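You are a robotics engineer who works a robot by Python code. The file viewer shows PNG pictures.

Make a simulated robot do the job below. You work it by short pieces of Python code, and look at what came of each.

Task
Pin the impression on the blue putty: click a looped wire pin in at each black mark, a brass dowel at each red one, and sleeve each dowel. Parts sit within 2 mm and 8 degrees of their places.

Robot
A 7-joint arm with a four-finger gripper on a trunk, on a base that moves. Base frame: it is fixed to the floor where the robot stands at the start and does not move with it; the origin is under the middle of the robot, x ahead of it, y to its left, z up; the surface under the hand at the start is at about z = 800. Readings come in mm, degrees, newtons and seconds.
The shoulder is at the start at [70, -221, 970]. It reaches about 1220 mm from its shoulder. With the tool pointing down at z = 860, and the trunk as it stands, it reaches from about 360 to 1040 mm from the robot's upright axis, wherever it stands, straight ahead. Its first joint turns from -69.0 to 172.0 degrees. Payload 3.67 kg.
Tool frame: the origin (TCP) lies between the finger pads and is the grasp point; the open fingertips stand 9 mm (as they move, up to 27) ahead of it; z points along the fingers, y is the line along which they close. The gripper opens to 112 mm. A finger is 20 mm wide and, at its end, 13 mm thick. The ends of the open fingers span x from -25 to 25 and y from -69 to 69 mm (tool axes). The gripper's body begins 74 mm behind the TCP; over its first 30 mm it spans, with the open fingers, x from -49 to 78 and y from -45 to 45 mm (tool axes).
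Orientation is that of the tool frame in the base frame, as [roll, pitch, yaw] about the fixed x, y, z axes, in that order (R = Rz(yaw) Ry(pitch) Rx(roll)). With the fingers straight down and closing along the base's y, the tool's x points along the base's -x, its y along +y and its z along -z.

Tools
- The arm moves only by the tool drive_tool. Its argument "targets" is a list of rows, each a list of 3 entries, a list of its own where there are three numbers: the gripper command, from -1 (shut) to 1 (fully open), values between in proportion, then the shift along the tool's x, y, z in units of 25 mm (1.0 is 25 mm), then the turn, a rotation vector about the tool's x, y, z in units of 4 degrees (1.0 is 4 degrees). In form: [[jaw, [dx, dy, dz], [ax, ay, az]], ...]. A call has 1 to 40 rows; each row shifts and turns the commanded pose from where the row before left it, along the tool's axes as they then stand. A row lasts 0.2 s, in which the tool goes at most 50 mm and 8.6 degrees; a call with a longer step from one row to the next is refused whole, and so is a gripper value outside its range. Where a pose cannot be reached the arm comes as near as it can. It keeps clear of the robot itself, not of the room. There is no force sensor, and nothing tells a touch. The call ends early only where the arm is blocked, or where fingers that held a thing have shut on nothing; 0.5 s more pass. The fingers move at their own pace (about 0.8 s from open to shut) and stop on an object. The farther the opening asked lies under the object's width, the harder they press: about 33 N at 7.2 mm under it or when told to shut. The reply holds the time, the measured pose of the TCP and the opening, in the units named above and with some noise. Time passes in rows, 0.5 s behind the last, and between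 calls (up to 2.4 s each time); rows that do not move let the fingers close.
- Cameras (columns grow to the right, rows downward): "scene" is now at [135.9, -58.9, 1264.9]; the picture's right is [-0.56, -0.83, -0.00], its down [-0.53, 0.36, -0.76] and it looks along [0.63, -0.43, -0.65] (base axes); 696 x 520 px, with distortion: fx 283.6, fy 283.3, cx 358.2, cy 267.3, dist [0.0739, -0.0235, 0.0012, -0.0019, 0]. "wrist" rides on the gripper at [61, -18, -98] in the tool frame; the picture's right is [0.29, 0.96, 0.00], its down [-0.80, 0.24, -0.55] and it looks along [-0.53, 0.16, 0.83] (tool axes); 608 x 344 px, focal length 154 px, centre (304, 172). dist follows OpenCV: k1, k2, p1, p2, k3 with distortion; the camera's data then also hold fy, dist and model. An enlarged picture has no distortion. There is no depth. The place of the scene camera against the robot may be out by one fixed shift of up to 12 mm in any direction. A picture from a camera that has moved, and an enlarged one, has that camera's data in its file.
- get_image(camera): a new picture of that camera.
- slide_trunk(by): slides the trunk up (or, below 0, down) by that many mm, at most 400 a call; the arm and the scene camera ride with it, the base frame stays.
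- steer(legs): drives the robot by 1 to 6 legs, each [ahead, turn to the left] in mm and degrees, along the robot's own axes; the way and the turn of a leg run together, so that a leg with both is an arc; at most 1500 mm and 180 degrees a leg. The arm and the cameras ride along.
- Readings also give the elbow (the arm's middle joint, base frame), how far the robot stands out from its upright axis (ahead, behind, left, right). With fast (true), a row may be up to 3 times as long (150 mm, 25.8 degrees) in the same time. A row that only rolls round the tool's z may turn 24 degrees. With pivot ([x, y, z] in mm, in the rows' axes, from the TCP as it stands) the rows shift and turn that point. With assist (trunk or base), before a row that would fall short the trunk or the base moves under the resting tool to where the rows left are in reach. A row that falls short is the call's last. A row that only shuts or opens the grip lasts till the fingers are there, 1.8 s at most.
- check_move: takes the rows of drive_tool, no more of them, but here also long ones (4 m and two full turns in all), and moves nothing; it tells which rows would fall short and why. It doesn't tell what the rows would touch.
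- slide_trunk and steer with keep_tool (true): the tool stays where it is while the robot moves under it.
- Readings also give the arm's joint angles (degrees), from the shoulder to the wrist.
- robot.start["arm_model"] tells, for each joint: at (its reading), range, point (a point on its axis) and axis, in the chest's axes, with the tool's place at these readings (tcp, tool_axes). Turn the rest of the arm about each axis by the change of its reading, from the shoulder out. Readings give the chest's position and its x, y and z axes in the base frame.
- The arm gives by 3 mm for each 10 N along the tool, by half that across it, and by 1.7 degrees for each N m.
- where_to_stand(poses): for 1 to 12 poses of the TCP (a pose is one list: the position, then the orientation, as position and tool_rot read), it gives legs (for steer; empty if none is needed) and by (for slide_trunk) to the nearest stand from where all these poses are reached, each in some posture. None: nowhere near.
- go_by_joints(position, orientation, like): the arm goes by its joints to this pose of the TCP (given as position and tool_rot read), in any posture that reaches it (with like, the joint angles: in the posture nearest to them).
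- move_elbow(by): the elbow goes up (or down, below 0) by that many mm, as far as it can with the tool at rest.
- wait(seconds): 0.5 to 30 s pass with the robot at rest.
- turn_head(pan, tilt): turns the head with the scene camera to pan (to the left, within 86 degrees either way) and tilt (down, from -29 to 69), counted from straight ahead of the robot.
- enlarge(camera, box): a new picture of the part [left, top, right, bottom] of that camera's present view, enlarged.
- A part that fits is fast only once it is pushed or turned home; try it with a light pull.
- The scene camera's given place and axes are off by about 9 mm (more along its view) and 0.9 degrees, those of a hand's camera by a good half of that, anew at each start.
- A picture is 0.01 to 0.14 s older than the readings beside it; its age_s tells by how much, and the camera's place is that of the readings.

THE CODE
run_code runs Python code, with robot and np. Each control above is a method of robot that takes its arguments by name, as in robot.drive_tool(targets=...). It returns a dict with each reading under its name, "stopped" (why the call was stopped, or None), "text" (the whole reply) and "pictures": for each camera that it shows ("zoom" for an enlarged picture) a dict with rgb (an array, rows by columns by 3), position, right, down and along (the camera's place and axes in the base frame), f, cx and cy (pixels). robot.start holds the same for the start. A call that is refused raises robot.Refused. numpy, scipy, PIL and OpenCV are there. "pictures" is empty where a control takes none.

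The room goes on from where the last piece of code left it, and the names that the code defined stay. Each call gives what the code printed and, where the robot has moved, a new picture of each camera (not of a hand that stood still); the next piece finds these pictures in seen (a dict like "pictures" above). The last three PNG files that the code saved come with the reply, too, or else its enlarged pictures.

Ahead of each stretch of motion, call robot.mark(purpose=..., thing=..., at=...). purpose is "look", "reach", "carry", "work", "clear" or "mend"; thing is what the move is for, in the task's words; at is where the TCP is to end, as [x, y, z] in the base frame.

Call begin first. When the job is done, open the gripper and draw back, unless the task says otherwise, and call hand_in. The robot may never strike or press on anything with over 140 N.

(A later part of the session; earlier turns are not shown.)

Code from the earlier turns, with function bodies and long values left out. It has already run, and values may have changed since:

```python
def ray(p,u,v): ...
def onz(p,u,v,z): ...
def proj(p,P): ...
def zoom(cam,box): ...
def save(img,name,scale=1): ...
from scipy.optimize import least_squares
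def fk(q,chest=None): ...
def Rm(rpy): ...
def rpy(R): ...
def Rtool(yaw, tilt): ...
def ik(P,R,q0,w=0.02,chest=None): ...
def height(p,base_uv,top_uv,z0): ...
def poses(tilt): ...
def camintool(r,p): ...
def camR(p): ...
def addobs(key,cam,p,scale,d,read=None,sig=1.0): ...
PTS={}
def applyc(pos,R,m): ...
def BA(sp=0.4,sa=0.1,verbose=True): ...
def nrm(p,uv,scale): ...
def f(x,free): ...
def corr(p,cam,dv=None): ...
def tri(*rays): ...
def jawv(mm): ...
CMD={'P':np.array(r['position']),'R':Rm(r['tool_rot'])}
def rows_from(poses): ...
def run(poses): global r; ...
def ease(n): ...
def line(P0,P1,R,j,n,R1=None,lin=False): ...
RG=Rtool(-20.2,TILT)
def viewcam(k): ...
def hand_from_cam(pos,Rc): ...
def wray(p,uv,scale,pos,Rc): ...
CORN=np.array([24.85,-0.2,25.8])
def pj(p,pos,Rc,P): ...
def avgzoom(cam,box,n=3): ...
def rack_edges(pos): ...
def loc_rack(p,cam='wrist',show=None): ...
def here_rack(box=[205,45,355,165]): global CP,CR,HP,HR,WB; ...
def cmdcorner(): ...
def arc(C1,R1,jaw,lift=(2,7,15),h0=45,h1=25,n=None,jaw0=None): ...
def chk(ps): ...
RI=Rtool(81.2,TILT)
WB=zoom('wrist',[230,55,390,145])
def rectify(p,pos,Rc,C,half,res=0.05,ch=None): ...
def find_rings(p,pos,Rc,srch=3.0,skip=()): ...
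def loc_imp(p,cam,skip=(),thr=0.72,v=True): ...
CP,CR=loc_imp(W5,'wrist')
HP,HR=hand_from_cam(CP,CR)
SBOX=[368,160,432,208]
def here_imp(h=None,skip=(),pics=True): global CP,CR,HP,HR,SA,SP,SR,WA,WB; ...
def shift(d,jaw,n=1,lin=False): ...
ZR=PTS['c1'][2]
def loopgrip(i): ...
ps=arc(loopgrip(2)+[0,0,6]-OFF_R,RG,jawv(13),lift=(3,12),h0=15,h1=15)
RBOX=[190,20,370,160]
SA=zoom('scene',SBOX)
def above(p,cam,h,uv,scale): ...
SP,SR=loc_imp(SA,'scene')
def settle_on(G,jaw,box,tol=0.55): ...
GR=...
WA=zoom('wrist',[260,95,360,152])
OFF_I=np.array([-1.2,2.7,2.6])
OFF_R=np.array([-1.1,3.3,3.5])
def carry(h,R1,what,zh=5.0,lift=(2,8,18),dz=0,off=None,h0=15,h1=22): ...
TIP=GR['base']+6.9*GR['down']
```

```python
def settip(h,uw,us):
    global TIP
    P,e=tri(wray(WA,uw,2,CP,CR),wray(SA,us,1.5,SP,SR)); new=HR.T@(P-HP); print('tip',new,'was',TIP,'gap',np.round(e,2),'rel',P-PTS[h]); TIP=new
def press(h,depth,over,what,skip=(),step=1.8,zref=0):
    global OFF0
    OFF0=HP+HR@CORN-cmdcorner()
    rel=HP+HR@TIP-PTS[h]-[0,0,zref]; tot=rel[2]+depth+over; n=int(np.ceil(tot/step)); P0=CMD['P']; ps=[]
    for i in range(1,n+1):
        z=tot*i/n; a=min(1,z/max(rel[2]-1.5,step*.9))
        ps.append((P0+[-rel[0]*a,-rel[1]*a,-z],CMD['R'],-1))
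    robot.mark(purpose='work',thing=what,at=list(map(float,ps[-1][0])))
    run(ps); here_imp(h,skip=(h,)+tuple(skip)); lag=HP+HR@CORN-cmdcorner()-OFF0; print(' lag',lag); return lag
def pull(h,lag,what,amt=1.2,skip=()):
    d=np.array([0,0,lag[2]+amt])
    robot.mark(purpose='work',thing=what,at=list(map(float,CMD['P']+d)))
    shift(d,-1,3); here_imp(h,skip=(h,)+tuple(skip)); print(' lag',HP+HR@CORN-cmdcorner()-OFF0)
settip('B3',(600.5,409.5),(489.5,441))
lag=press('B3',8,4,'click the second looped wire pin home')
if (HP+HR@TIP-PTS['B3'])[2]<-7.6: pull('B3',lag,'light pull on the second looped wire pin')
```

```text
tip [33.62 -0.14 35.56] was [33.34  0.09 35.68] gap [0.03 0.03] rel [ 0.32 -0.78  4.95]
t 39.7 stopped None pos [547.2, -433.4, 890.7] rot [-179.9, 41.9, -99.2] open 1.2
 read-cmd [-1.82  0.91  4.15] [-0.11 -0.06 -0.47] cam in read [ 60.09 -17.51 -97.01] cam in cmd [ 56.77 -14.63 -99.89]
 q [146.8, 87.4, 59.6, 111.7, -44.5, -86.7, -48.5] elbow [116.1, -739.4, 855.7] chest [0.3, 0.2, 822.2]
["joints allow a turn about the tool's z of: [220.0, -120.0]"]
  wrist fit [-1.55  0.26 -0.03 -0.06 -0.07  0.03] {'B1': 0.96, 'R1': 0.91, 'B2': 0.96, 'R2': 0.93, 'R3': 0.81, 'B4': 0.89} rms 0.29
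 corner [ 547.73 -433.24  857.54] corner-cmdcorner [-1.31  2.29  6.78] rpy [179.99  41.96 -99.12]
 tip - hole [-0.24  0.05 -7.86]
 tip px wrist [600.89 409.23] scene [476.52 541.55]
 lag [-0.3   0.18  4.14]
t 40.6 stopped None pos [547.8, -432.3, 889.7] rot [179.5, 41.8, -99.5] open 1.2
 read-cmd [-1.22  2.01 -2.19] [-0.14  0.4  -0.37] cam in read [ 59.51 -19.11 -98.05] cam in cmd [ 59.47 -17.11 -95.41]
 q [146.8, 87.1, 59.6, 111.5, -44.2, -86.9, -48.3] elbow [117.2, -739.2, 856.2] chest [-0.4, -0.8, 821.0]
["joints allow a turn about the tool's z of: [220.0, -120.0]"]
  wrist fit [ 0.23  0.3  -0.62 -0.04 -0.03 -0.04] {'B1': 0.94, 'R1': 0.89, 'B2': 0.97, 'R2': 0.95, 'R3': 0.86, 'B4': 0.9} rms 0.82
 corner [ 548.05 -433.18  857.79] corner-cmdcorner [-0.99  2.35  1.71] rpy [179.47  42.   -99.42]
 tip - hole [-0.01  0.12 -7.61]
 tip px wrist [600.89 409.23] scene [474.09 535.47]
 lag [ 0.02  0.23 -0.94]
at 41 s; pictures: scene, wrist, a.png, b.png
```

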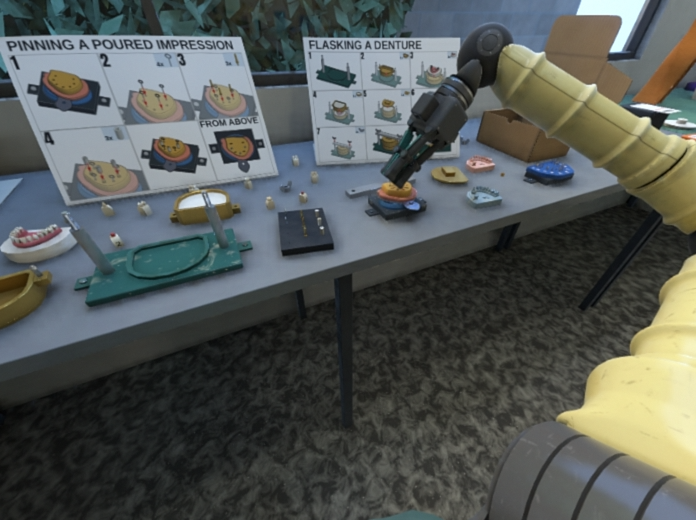

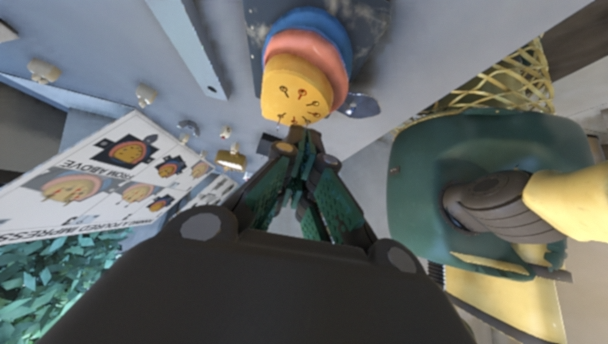

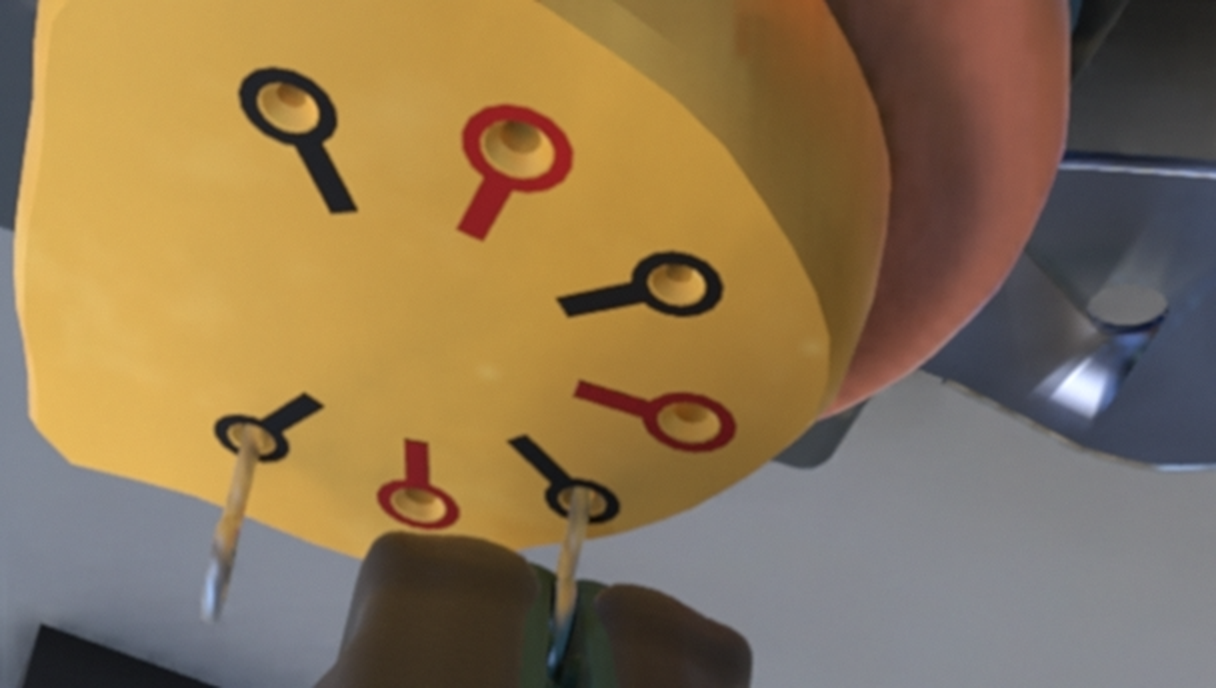

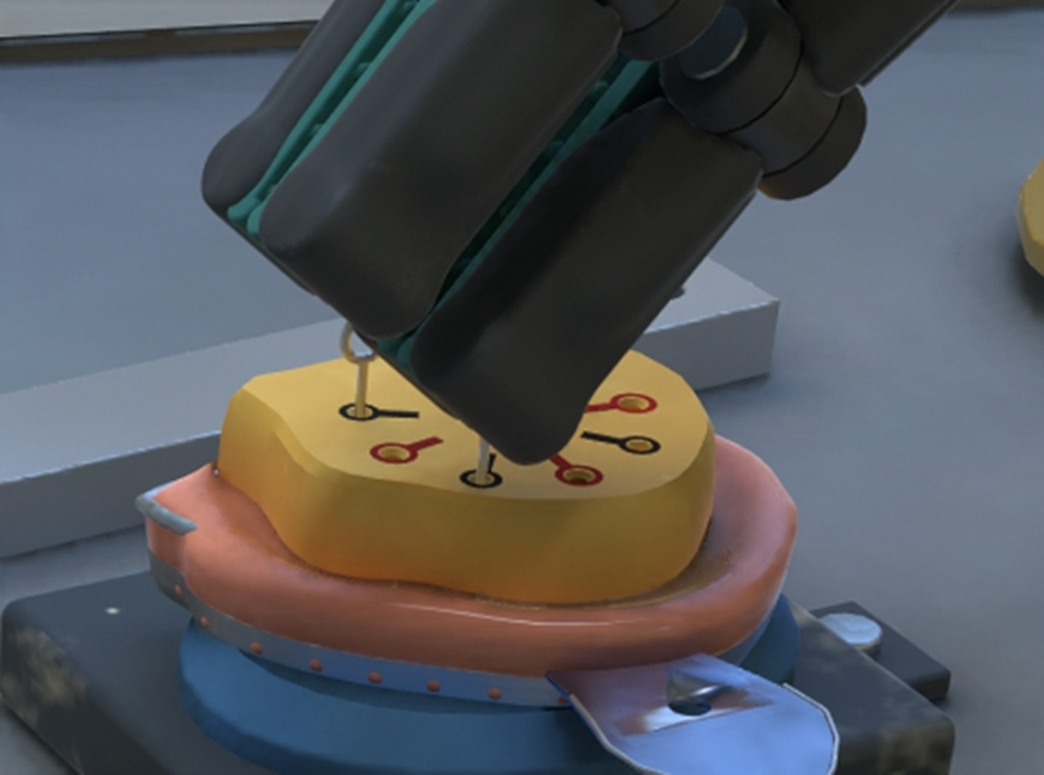

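```python
def fetch(G,R1,prev,what,rel=12,op=13,box=None,off=None,zh=7,lift=(3,12),h0=15,h1=15):
    off=OFF_R if off is None else off
    robot.mark(purpose='clear',thing=prev,at=list(map(float,CMD['P'])))
    run([(CMD['P'],CMD['R'],jawv(rel))])
    ps=arc(G+[0,0,zh]-off,R1,jawv(op),lift=lift,h0=h0,h1=h1,jaw0=jawv(rel)); chk(ps)
    robot.mark(purpose='reach',thing=what,at=list(map(float,ps[-1][0]-[0,0,zh])))
    run(ps); here_rack(box); print(' at hover',HP+HR@CORN-G)
def grip(name,box):
    global GR,WA
    run([(CMD['P'],CMD['R'],-1)]); here_rack(box)
    GR={'base':HR.T@(np.r_[PTS[name][:2],ZR]-HP),'down':HR.T@[0,0,-1.]}; print(GR)
RBOX=[170,0,400,150]
fetch(loopgrip(3),RG,'second looped wire pin','third looped wire pin',rel=12.5,op=12.5,box=RBOX)
SA=zoom('scene',SBOX); save(SA,'c.png',1.5)
if np.linalg.norm((HP+HR@CORN-loopgrip(3))[:2])<3 and settle_on(loopgrip(3),jawv(12.5),RBOX): grip('h3',RBOX)
WA=zoom('wrist',[260,95,360,152]); save(WB,'a.png',2); save(WA,'b.png',2)
```

```text
t 41.2 stopped None pos [547.1, -431.9, 893.1] rot [179.6, 41.9, -99.5] open 12.9
 read-cmd [-1.92  2.41  1.21] [-0.05  0.31 -0.43] cam in read [ 60.62 -18.83 -97.12] cam in cmd [ 58.26 -15.89 -96.74]
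 q [146.9, 87.0, 59.6, 111.4, -44.1, -86.9, -48.2] elbow [117.2, -738.6, 858.9] chest [-0.5, -0.8, 821.2]
["joints allow a turn about the tool's z of: [220.0, -120.0]"]
20 max 20.25104914029517 6.541935483871003 every row is in reach
t 45.5 stopped None pos [608.1, -213.7, 862.2] rot [179.9, 42.1, 159.5] open 12.9
 read-cmd [-0.54  2.61 -0.29] [ 0.03 -0.12 -0.23] cam in read [ 61.46 -18.   -99.91] cam in cmd [  62.95  -15.32 -100.56]
 q [146.1, 50.2, 57.9, 134.8, -98.6, -82.3, 99.0] elbow [285.2, -602.6, 1105.3] chest [-0.7, -0.0, 818.5]
["joints allow a turn about the tool's z of: [70.0, -270.0]"]
 rack fit [ 0.3  -0.1  -0.09 -0.18  0.09  0.05] inl 181 / 186 med 0.01
 corner [ 605.75 -211.94  830.11] corner-cmdcorner [-1.69  4.14  3.42] rpy [179.8   42.43 159.6 ]
 at hover [-0.59  0.84  6.92]
t 46.3 stopped None pos [609.2, -216.5, 855.9] rot [179.8, 42.1, 159.6] open 12.9
 read-cmd [-0.03  0.64  0.34] [ 0.1  -0.15 -0.07] cam in read [ 60.92 -17.2  -99.71] cam in cmd [  61.1   -16.56 -100.01]
 q [145.7, 50.3, 57.4, 135.0, -99.3, -82.0, 99.2] elbow [287.5, -598.6, 1104.0] chest [-0.6, -0.2, 818.5]
["joints allow a turn about the tool's z of: [70.0, -270.0]"]
 rack fit [ 0.93  0.13 -0.53 -0.05  0.09  0.05] inl 176 / 177 med 0.05
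 corner [ 607.18 -213.72  824.01] corner-cmdcorner [-0.86  3.2   4.25] rpy [179.86  42.33 159.71]
 err [-0.84  0.94 -0.83] lat 0.59
t 46.8 stopped None pos [607.1, -215.2, 857.3] rot [179.9, 42.1, 159.6] open 12.9
 read-cmd [-1.3   1.    2.56] [ 0.03 -0.12 -0.13] cam in read [ 60.74 -16.82 -97.64] cam in cmd [  60.41  -16.11 -100.49]
 q [145.7, 50.1, 57.4, 135.2, -99.2, -82.0, 99.4] elbow [287.2, -602.5, 1104.9] chest [-0.7, -0.1, 818.5]
["joints allow a turn about the tool's z of: [70.0, -270.0]"]
 rack fit [ 1.18 -0.15 -1.1  -0.13  0.1   0.01] inl 175 / 178 med 0.1
 corner [ 606.12 -212.04  823.87] corner-cmdcorner [-1.08  3.93  4.94] rpy [179.84  42.34 159.72]
 err [ 0.22 -0.73 -0.69] lat -0.61
t 47.3 stopped None pos [606.7, -214.0, 855.7] rot [180.0, 42.0, 159.6] open 1.2
 read-cmd [-1.7   2.2   0.96] [ 0.   0.  -0.2] cam in read [ 59.74 -17.3  -97.52] cam in cmd [ 60.89 -15.44 -99.85]
 q [145.8, 50.2, 57.4, 135.2, -99.1, -82.0, 99.4] elbow [287.2, -602.5, 1104.9] chest [-0.8, -0.2, 818.5]
["joints allow a turn about the tool's z of: [70.0, -270.0]"]
 rack fit [ 0.03  0.09 -1.94 -0.04 -0.05  0.03] inl 177 / 180 med 0.1
 corner [ 605.42 -212.38  823.57] corner-cmdcorner [-1.78  3.6   4.63] rpy [179.84  42.25 159.71]
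{'base': array([28.93, -0.31, 31.79]), 'down': array([ 0.67, -0.  ,  0.74])}
at 47 s; pictures: scene, wrist, c.png, a.png, b.png
```

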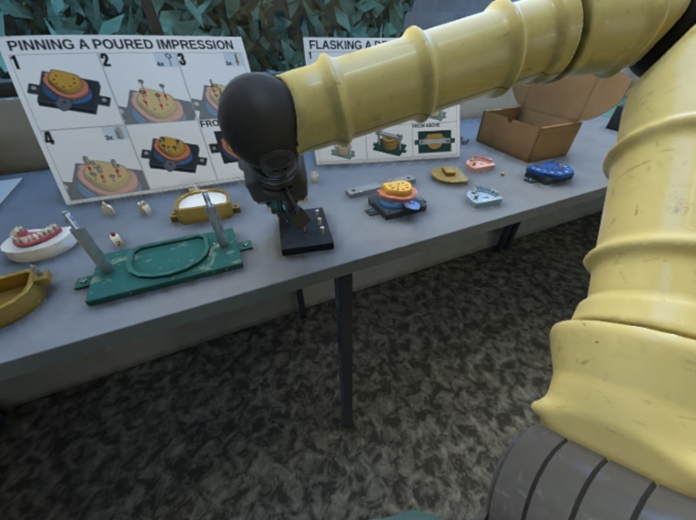

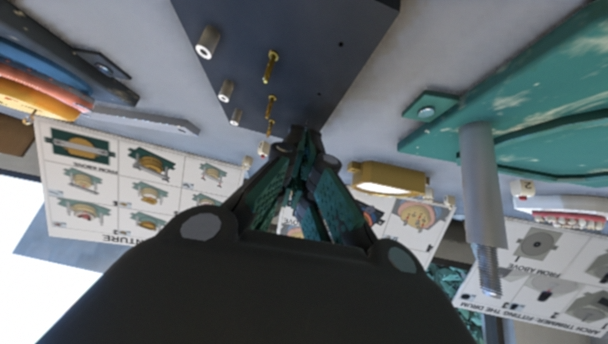

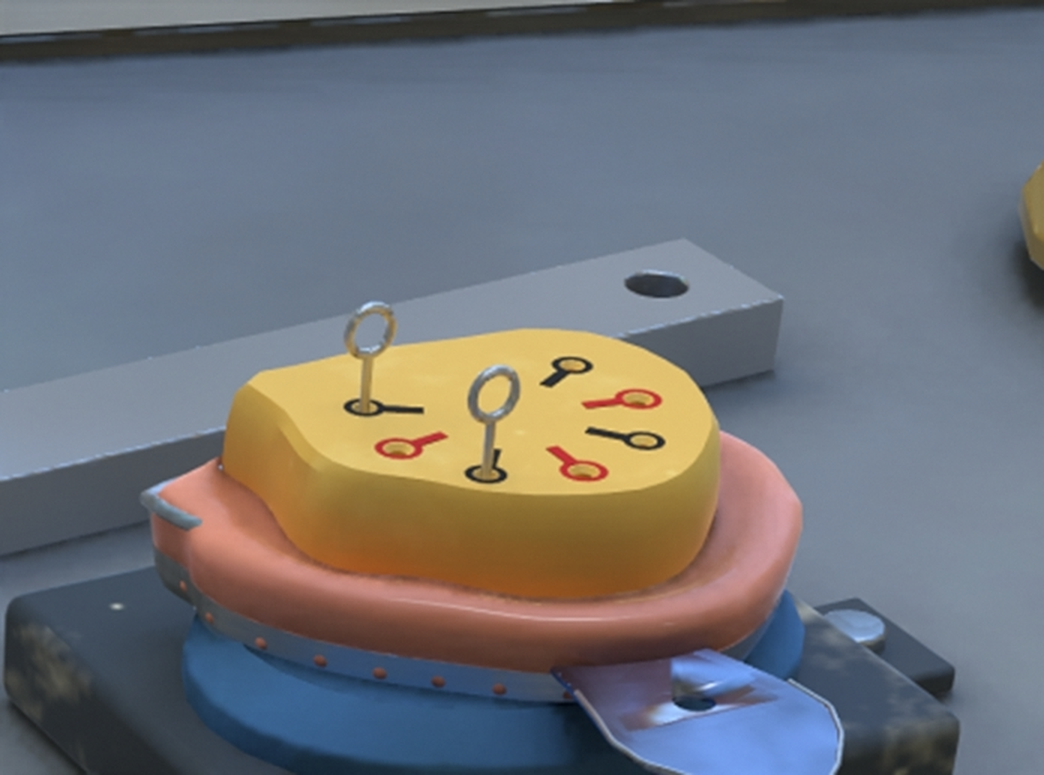

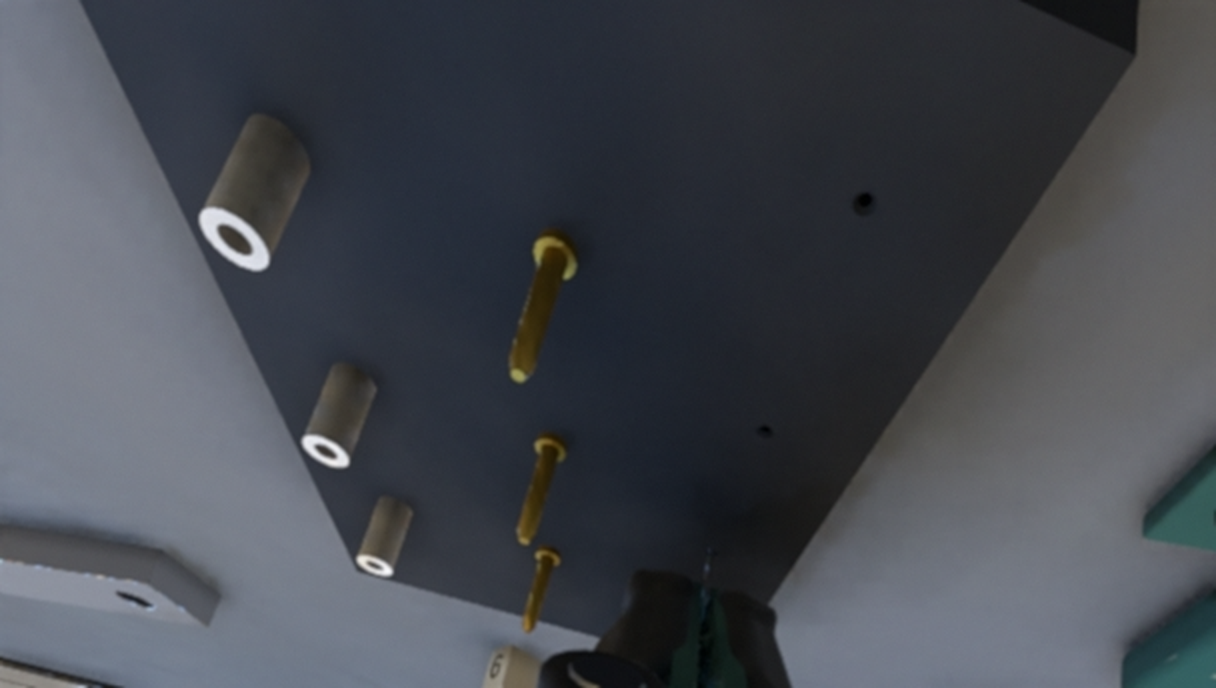

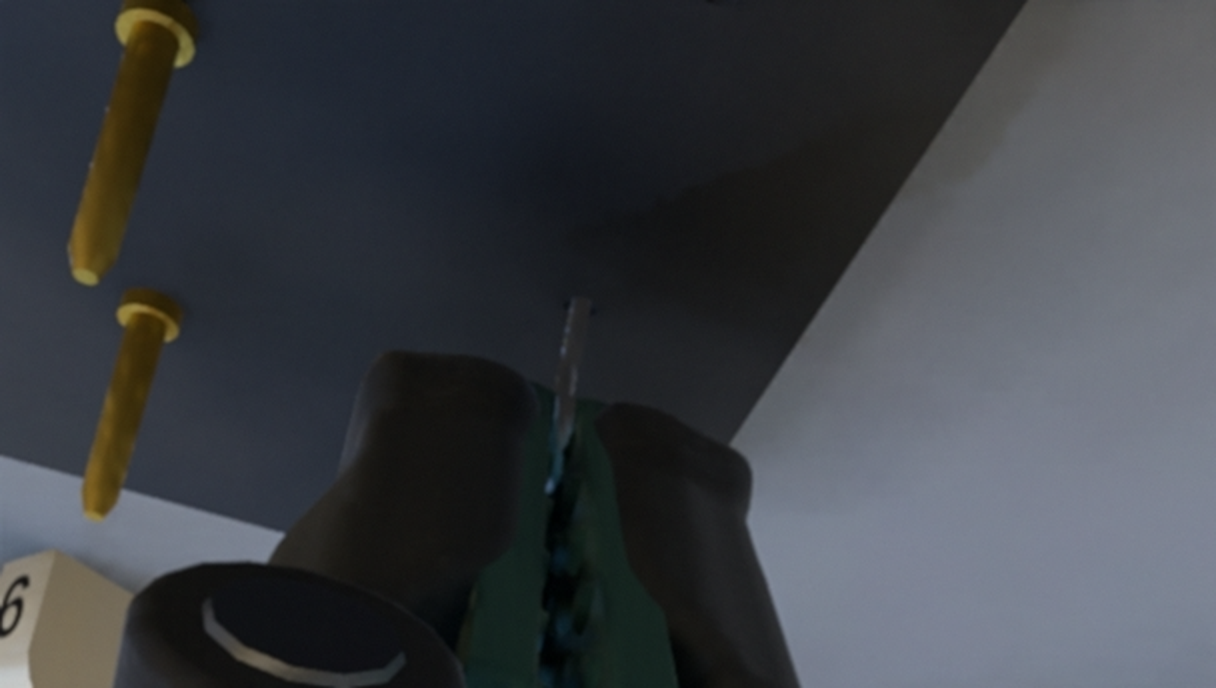

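```python
SP,SR=loc_imp(SA,'scene',v=False); print(above(SA,(SP,SR),'B3',(494,394),1.5))
PLACED={'B4':14.5,'B3':14.5}
def tipclear(ps,tip,off,h):
    T=np.array([p[0]+p[1]@tip+off for p in ps]); T=np.concatenate([np.linspace(a,b,10) for a,b in zip(T[:-1],T[1:])]); out={}
    for k,top in PLACED.items():
        if k==h: continue
        dh=np.maximum(0,np.linalg.norm(T[:,:2]-PTS[k][:2],axis=1)-4); dz=np.maximum(0,T[:,2]-PTS[k][2]-top); out[k]=round(float(np.hypot(dh,dz).min()),1)
    return out
def carry(h,R1,what,zh=5.0,lift=(2,8,18),dz=0,off=None,h0=15,h1=22,need=7):
    off=OFF_I if off is None else off
    C1=PTS[h]+[0,0,zh+dz]+R1@(CORN-TIP)-off
    for hh in range(h1,h1+80,5):
        ps=arc(C1,R1,-1,lift=lift,h0=h0,h1=hh); c=tipclear(ps,TIP,off,h)
        if min(c.values())>=need: break
    else: raise Exception(c)
    print('h1',hh,c); chk(ps)
    robot.mark(purpose='carry',thing=what,at=list(map(float,ps[-1][0])))
    run(ps)
TIP=GR['base']+6.9*GR['down']; OFF_I=np.array([-1.0,2.3,2.6])
carry('B2',RI,'third looped wire pin to a black mark'); here_imp('B2')
```

```text
(np.float64(10.49), array([0.29, 0.03]))
h1 47 {'B4': 18.8, 'B3': 7.4}
21 max 22.52489845880641 6.541935483870981 every row is in reach
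t 51.9 stopped None pos [543.2, -456.7, 904.7] rot [-179.8, 42.2, -99.0] open 1.2
 read-cmd [-1.83  1.64  0.14] [ 0.17 -0.18 -0.33] cam in read [ 59.63 -17.77 -97.07] cam in cmd [ 58.92 -14.99 -96.17]
 q [149.0, 88.0, 59.3, 109.3, -43.9, -89.8, -49.4] elbow [111.5, -738.5, 853.4] chest [0.5, -0.2, 820.7]
["joints allow a turn about the tool's z of: [220.0, -120.0]"]
  wrist fit [-1.25  0.29 -0.3  -0.01 -0.04  0.04] {'B1': 0.94, 'R1': 0.9, 'B2': 0.97, 'R2': 0.74, 'B3': 0.83, 'R3': 0.89, 'B4': 0.9} rms 0.29
 corner [ 543.86 -456.29  872.09] corner-cmdcorner [-1.18  3.27  3.34] rpy [-179.87   42.35  -98.9 ]
 tip - hole [-0.14  1.05  5.74]
 tip px wrist [597.71 404.57] scene [637.69 406.71]
at 52 s; pictures: scene, wrist, a.png, b.png
```

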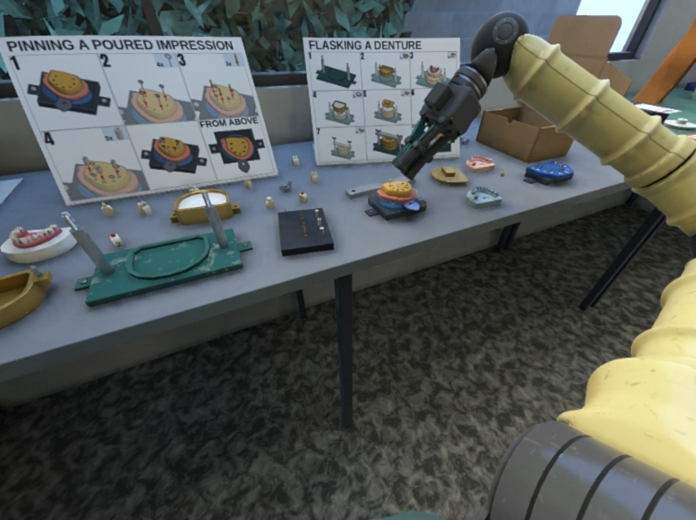

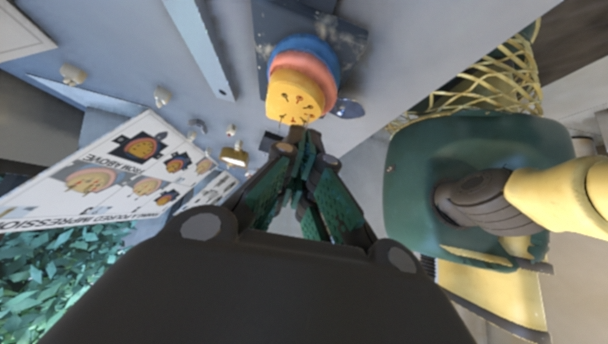

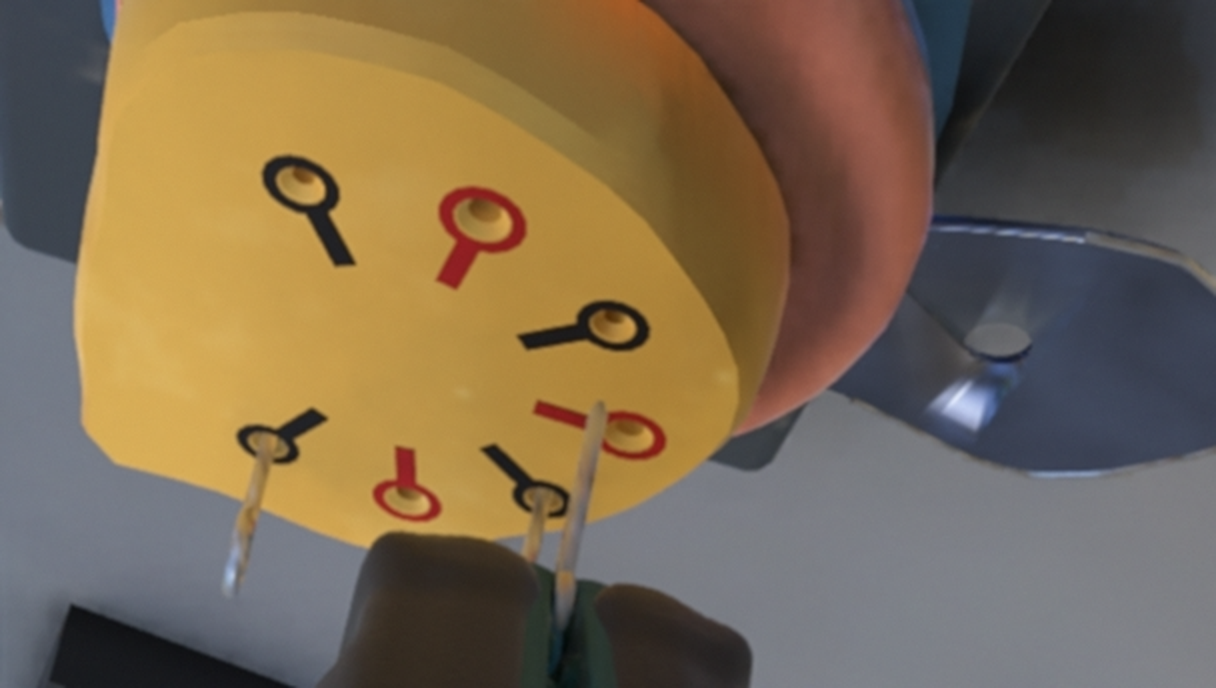

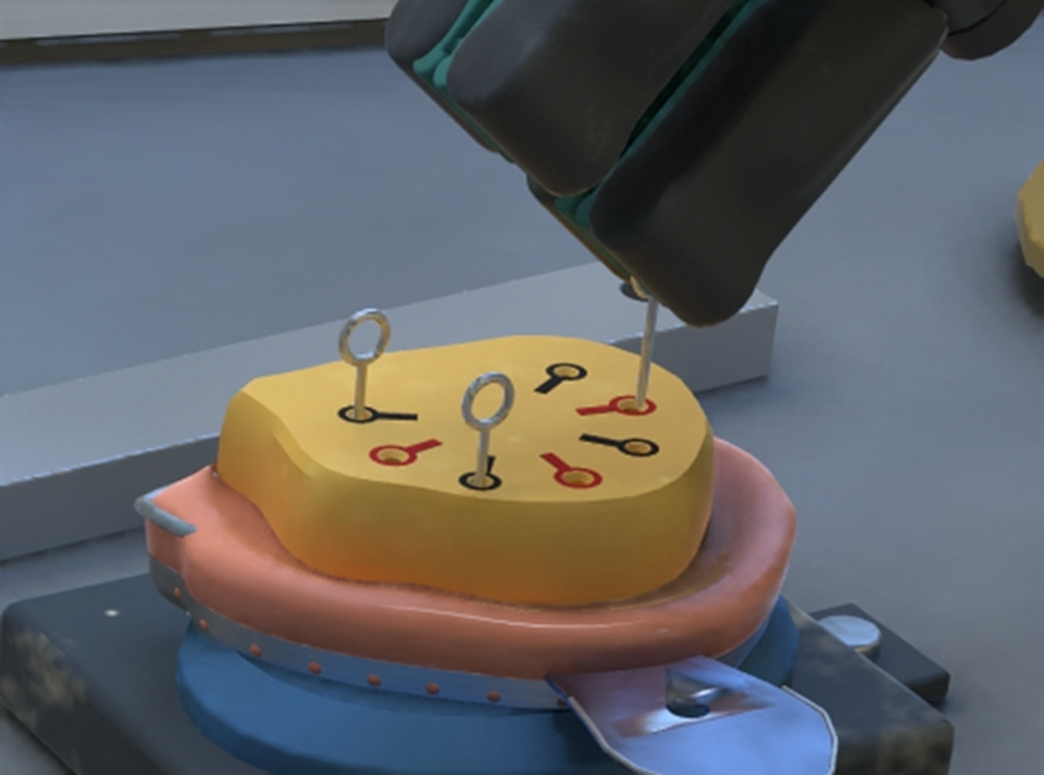

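```python
def feed(h,depth,what,skip=(),zref=0,step=2.0):
    global OFF0
    OFF0=HP+HR@CORN-cmdcorner()
    rel=HP+HR@TIP-PTS[h]-[0,0,zref]; tot=rel[2]+depth; n=int(np.ceil(tot/step)); P0=CMD['P']; ps=[]
    for i in range(1,n+1):
        z=tot*i/n; a=min(1,z/max(rel[2]-2,step*.7))
        ps.append((P0+[-rel[0]*a,-rel[1]*a,-z],CMD['R'],-1))
    robot.mark(purpose='work',thing=what,at=list(map(float,ps[-1][0])))
    run(ps); here_imp(h,skip=(h,)+tuple(skip)); lag=HP+HR@CORN-cmdcorner()-OFF0; print(' lag',lag)
    return HP+HR@TIP-PTS[h]-[0,0,zref],lag
def home(h,depth,over,what,skip=(),step=2.0):
    rel=HP+HR@TIP-PTS[h]; lag=HP+HR@CORN-cmdcorner()-OFF0
    d=np.array([-rel[0]+0.0,-rel[1],-(rel[2]-lag[2]+depth+over)])
    robot.mark(purpose='work',thing=what,at=list(map(float,CMD['P']+d)))
    shift(d,-1,int(np.ceil(-d[2]/step)),lin=True); here_imp(h,skip=(h,)+tuple(skip)); lag=HP+HR@CORN-cmdcorner()-OFF0; print(' lag',lag)
    return HP+HR@TIP-PTS[h],lag
settip('B2',(601.5,403),(640,408))
rel,lag=feed('B2',2.2,'feed the third looped wire pin into its hole')
if rel[2]<-1.3 and np.hypot(*rel[:2])<0.9:
    rel,lag=home('B2',8,4.2,'click the third looped wire pin home')
    if rel[2]<-7.5: pull('B2',lag,'light pull on the third looped wire pin')
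```

```text
tip [33.78 -0.09 36.84] was [33.57 -0.32 36.9 ] gap [0.02 0.02] rel [-0.4   0.9   5.65]
t 52.9 stopped None pos [543.9, -457.2, 897.9] rot [-180.0, 42.1, -99.1] open 1.2
 read-cmd [-1.53  2.04  1.19] [ 0.1  -0.02 -0.3 ] cam in read [ 58.93 -17.77 -97.45] cam in cmd [ 57.05 -15.38 -97.11]
 q [148.7, 88.4, 59.0, 109.5, -44.3, -89.6, -49.7] elbow [110.0, -738.8, 852.1] chest [0.4, 0.1, 820.8]
["joints allow a turn about the tool's z of: [220.0, -120.0]"]
  wrist fit [-0.5  -0.78 -0.27  0.01  0.   -0.  ] {'B1': 0.95, 'R1': 0.93, 'R2': 0.77, 'B3': 0.2, 'R3': 0.11, 'B4': 0.9} rms 0.19
 corner [ 544.48 -456.88  864.87] corner-cmdcorner [-0.96  3.58  3.96] rpy [-179.9    42.26  -99.07]
 tip - hole [ 0.22  0.29 -1.58]
 tip px wrist [601.73 402.85] scene [635.06 460.71]
 lag [0.22 0.31 0.62]
t 54.1 stopped None pos [542.7, -457.6, 889.7] rot [-179.9, 42.2, -99.2] open 1.2
 read-cmd [-2.51  1.93  2.99] [ 0.19 -0.1  -0.47] cam in read [ 58.64 -18.84 -98.5 ] cam in cmd [ 55.95 -15.13 -99.61]
 q [148.4, 88.8, 58.6, 109.8, -44.5, -89.2, -50.0] elbow [108.0, -739.1, 846.1] chest [-0.1, -0.5, 820.2]
["joints allow a turn about the tool's z of: [220.0, -120.0]"]
  wrist fit [-1.38 -0.16  0.13 -0.01 -0.01 -0.02] {'B1': 0.96, 'R1': 0.95, 'R2': 0.11, 'B3': 0.01, 'R3': 0.12, 'B4': 0.88} rms 0.19
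 corner [ 544.46 -457.24  858.34] corner-cmdcorner [-0.76  3.51  7.44] rpy [179.95  42.36 -99.15]
 tip - hole [ 0.17 -0.05 -8.1 ]
 tip px wrist [601.73 402.85] scene [632.27 509.84]
 lag [0.42 0.23 4.1 ]
t 55.0 stopped None pos [543.0, -457.6, 889.9] rot [179.5, 42.0, -99.5] open 1.2
 read-cmd [-2.21  1.93 -2.11] [ 0.06  0.37 -0.37] cam in read [ 58.78 -19.35 -98.18] cam in cmd [ 59.2  -16.4  -95.55]
 q [148.5, 88.6, 58.6, 109.7, -44.4, -89.4, -49.8] elbow [107.5, -741.3, 848.3] chest [0.3, -0.9, 819.9]
["joints allow a turn about the tool's z of: [220.0, -120.0]"]
  wrist fit [-0.68  0.03  0.31 -0.01 -0.01 -0.01] {'B1': 0.95, 'R1': 0.94, 'R2': 0.15, 'B3': -0.02, 'R3': 0.09, 'B4': 0.87} rms 0.11
 corner [ 544.58 -457.01  858.36] corner-cmdcorner [-0.64  3.74  2.15] rpy [179.49  42.26 -99.43]
 tip - hole [ 0.2   0.17 -8.09]
 tip px wrist [601.73 402.85] scene [629.75 506.57]
 lag [ 0.54  0.47 -1.19]
at 55 s; pictures: scene, wrist, a.png, b.png
```

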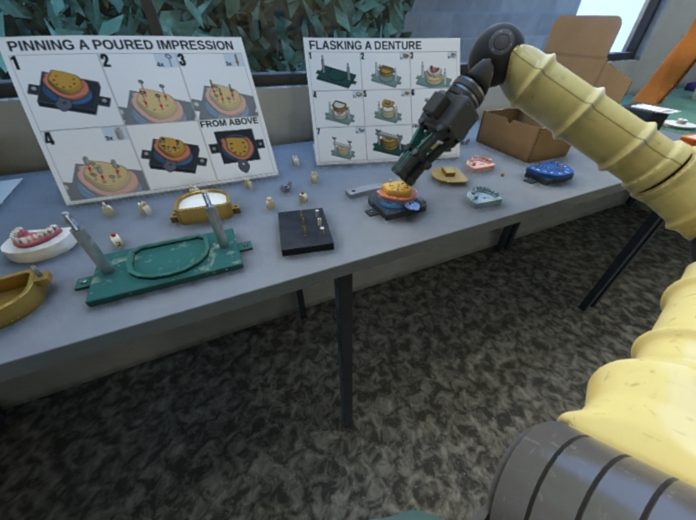

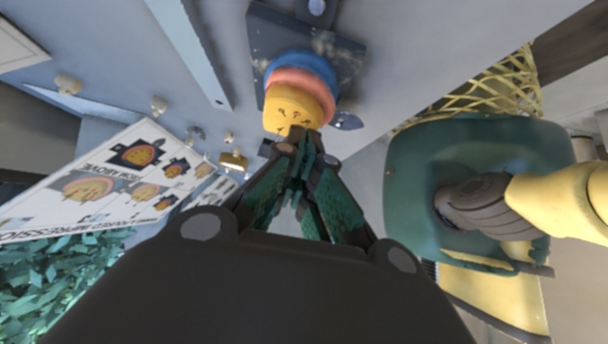

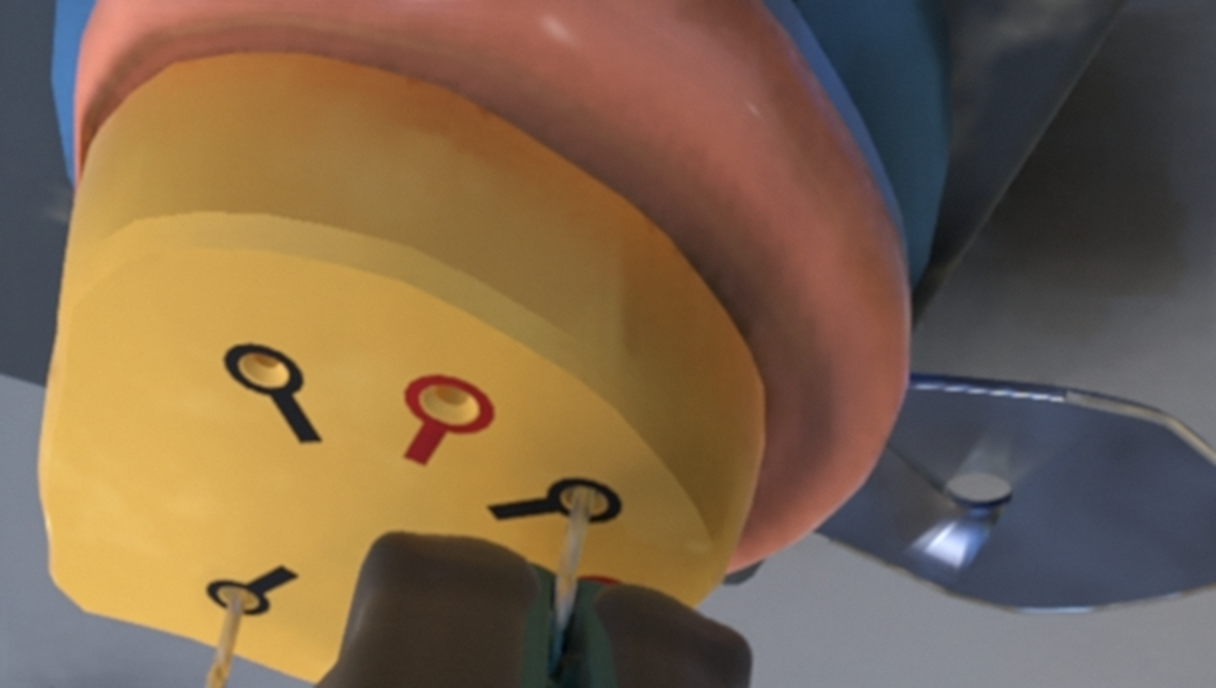

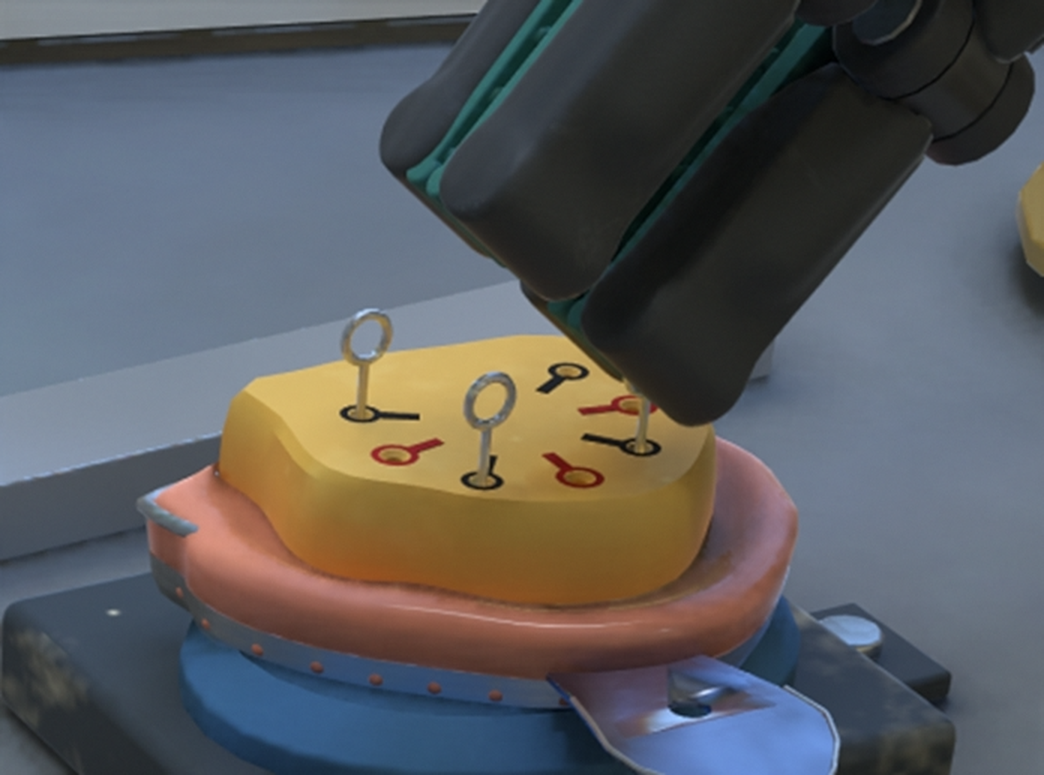

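```python
PLACED['B2']=14.5
def settle_on(G,jaw,box,tol=0.85,tot=1.7):
    shift(G-(HP+HR@CORN),jaw,3); here_rack(box); e=G-(HP+HR@CORN); lat=e@HR[:,1]; print(' err',e,'lat',round(lat,2))
    if abs(lat)>tol or np.linalg.norm(e)>tot:
        shift(e*.8,jaw,1); here_rack(box); e=G-(HP+HR@CORN); lat=e@HR[:,1]; print(' err',e,'lat',round(lat,2))
    return abs(lat)<=tol and np.linalg.norm(e)<=tot
OFF_R=np.array([-1.2,3.8,4.0]); RBOX=[170,0,400,150]
fetch(loopgrip(4),RG,'third looped wire pin','fourth looped wire pin',rel=12.5,op=12.5,box=RBOX,lift=(4,15))
SA=zoom('scene',SBOX); save(SA,'c.png',1.5)
if np.linalg.norm((HP+HR@CORN-loopgrip(4))[:2])<3 and settle_on(loopgrip(4),jawv(12.5),RBOX): grip('h4',RBOX)
WA=zoom('wrist',[260,95,360,152]); save(WB,'a.png',2); save(WA,'b.png',2)
```

```text
t 55.6 stopped None pos [545.3, -457.8, 892.4] rot [179.4, 42.1, -99.4] open 12.9
 read-cmd [0.09 1.73 0.39] [ 0.17  0.42 -0.2 ] cam in read [ 60.66 -15.39 -96.35] cam in cmd [ 59.4  -15.08 -95.33]
 q [148.5, 88.5, 58.6, 109.5, -44.3, -89.6, -49.9] elbow [107.5, -741.3, 848.3] chest [0.2, -1.0, 820.1]
["joints allow a turn about the tool's z of: [220.0, -120.0]"]
20 max 22.366558524520354 6.541935483870999 every row is in reach
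t 60.0 stopped None pos [638.7, -227.9, 861.9] rot [180.0, 41.9, 159.5] open 12.9
 read-cmd [ 0.1   0.05 -0.09] [ 0.03  0.09 -0.3 ] cam in read [ 61.29 -16.71 -98.66] cam in cmd [ 61.18 -16.05 -98.71]
 q [145.2, 50.3, 56.1, 131.5, -100.0, -80.5, 96.0] elbow [289.2, -602.2, 1101.8] chest [0.3, -0.7, 819.8]
["joints allow a turn about the tool's z of: [80.0, -270.0]"]
 rack fit [ 0.8  -0.11 -1.8  -0.25  0.03  0.12] inl 169 / 170 med 0.02
 corner [ 636.03 -224.42  829.35] corner-cmdcorner [-1.36  3.29  3.16] rpy [179.9   42.23 159.63]
 at hover [-0.16 -0.51  6.16]
t 61.0 stopped None pos [637.8, -227.2, 854.2] rot [-179.9, 41.9, 159.8] open 12.9
 read-cmd [-0.96  0.24 -1.63] [-0.04  0.12 -0.07] cam in read [ 60.53 -15.17 -98.48] cam in cmd [ 62.18 -15.1  -98.07]
 q [144.2, 50.5, 56.3, 131.9, -100.9, -80.6, 96.6] elbow [295.8, -607.6, 1094.4] chest [0.1, -0.7, 820.4]
["joints allow a turn about the tool's z of: [70.0, -270.0]"]
 rack fit [-0.84 -0.23 -1.85 -0.11  0.03  0.02] inl 163 / 164 med 0.09
 corner [ 635.95 -224.37  822.24] corner-cmdcorner [-1.61  2.84  2.22] rpy [179.97  42.23 159.79]
 err [0.25 0.45 0.95] lat 0.51
t 61.5 stopped None pos [638.0, -227.3, 854.0] rot [180.0, 41.9, 159.7] open 1.2
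 read-cmd [-0.76  0.14 -1.83] [ 0.03  0.09 -0.1 ] cam in read [ 60.55 -15.28 -98.39] cam in cmd [ 62.19 -15.22 -97.67]
 q [144.2, 50.5, 56.3, 132.0, -101.0, -80.5, 96.6] elbow [294.2, -604.3, 1095.6] chest [0.2, -0.7, 820.4]
["joints allow a turn about the tool's z of: [70.0, -270.0]"]
 rack fit [-0.64 -0.2  -2.01 -0.14  0.1  -0.01] inl 159 / 159 med 0.09
 corner [ 636.11 -224.13  822.02] corner-cmdcorner [-1.46  3.09  2.  ] rpy [179.9   42.24 159.83]
{'base': array([28.52,  0.12, 30.08]), 'down': array([ 0.67, -0.  ,  0.74])}
at 62 s; pictures: scene, wrist, c.png, a.png, b.png
```

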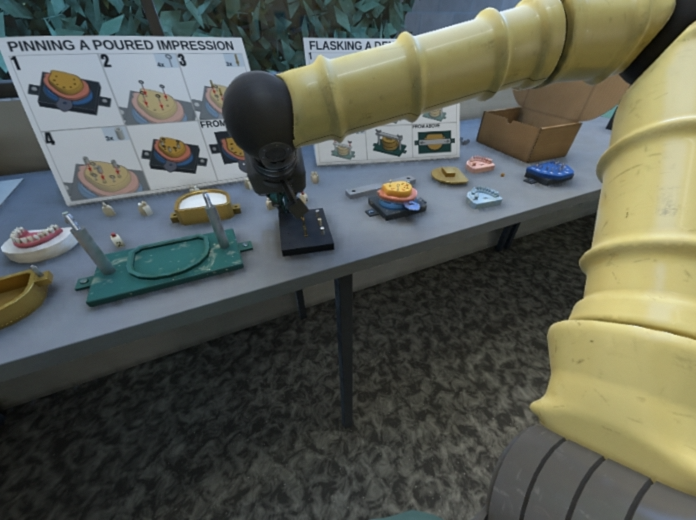

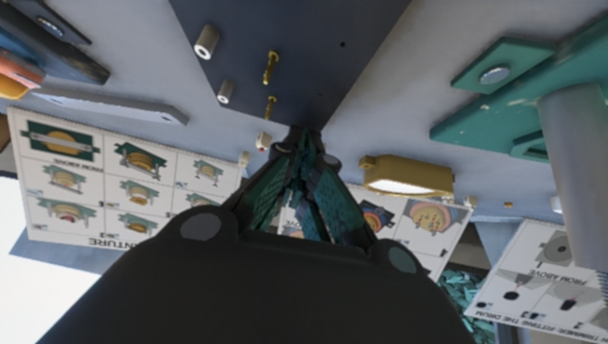

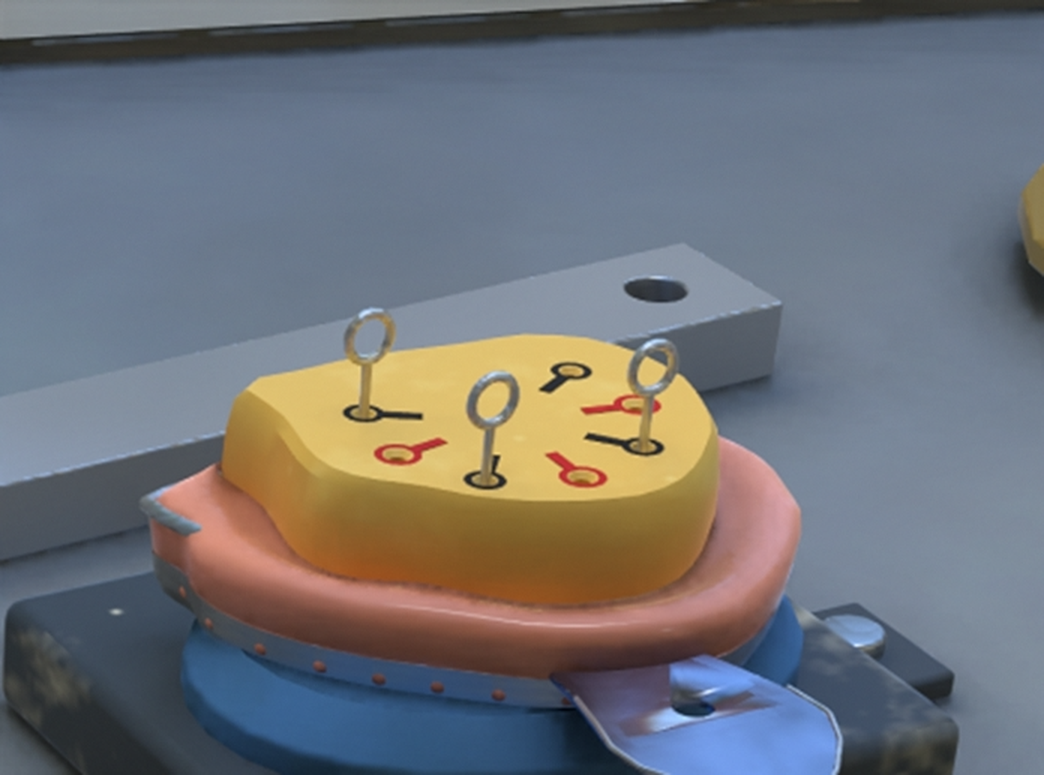

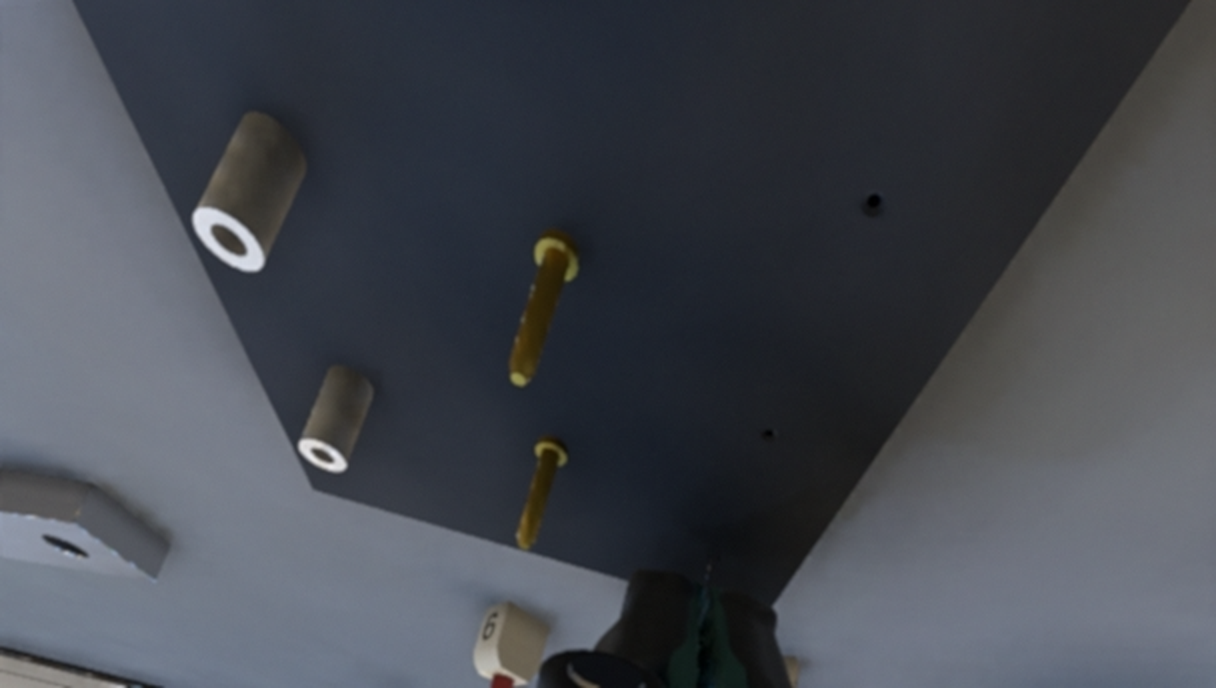

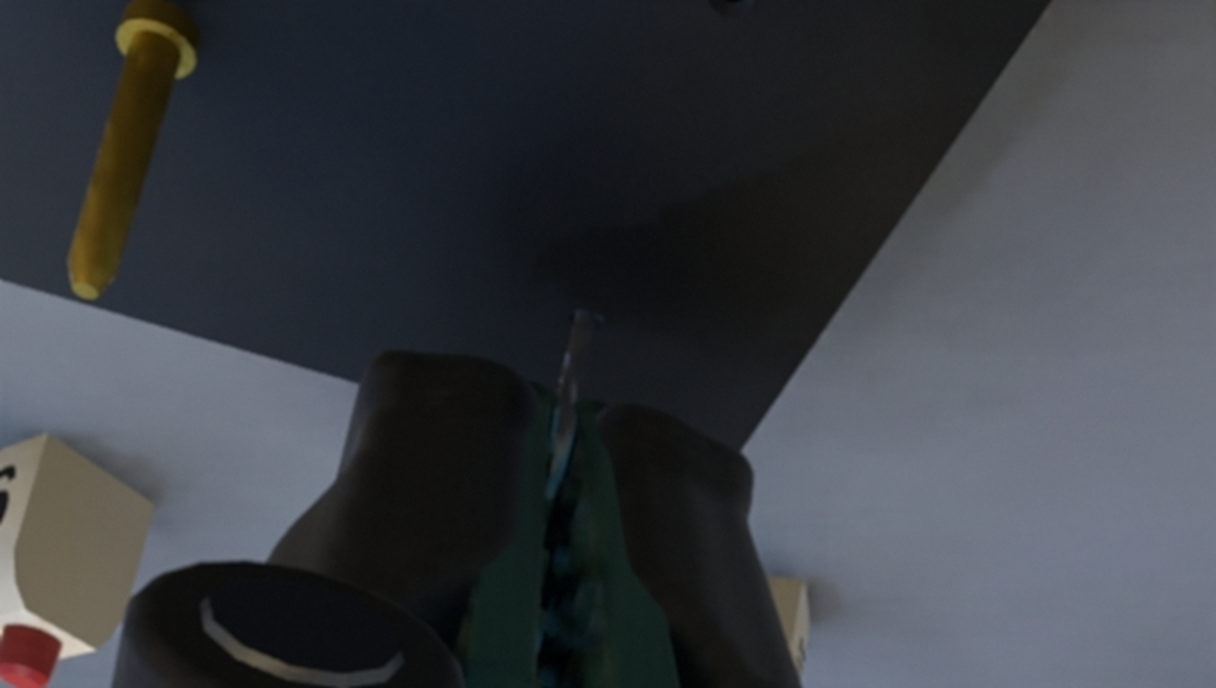

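```python
SP,SR=loc_imp(SA,'scene',v=False); print(above(SA,(SP,SR),'B2',(654,367),1.5))
TIP=GR['base']+6.9*GR['down']; OFF_I=np.array([-1.0,3.0,3.0])
carry('B1',RI,'fourth looped wire pin to a black mark',h0=22); here_imp('B1')
```

```text
(np.float64(10.56), array([-1.07, -0.14]))
h1 42 {'B4': 8.7, 'B3': 23.6, 'B2': 19.3}
21 max 22.305380209620505 6.5419354838709936 every row is in reach
t 66.1 stopped None pos [564.3, -465.1, 902.9] rot [179.5, 41.9, -99.4] open 1.2
 read-cmd [-3.37  0.67  0.27] [-0.04  0.38 -0.27] cam in read [ 59.8  -18.97 -97.23] cam in cmd [ 59.5  -15.24 -97.4 ]
 q [147.2, 85.9, 58.8, 106.2, -43.6, -89.4, -51.7] elbow [122.1, -737.3, 867.8] chest [0.2, -0.9, 820.7]
["joints allow a turn about the tool's z of: [220.0, -120.0]"]
  wrist fit [-0.2   0.16  0.01 -0.01 -0.01  0.01] {'B1': 0.95, 'R1': 0.92, 'B2': 0.9, 'R2': 0.76, 'B3': 0.76, 'R3': 0.22, 'B4': 0.1} rms 0.05
 corner [ 565.2  -464.97  869.97] corner-cmdcorner [-2.48  2.02  3.14] rpy [179.56  42.11 -99.37]
 tip - hole [-1.55 -0.95  5.15]
 tip px wrist [602.46 418.15] scene [586.46 341.62]
at 66 s; pictures: scene, wrist, a.png, b.png
```

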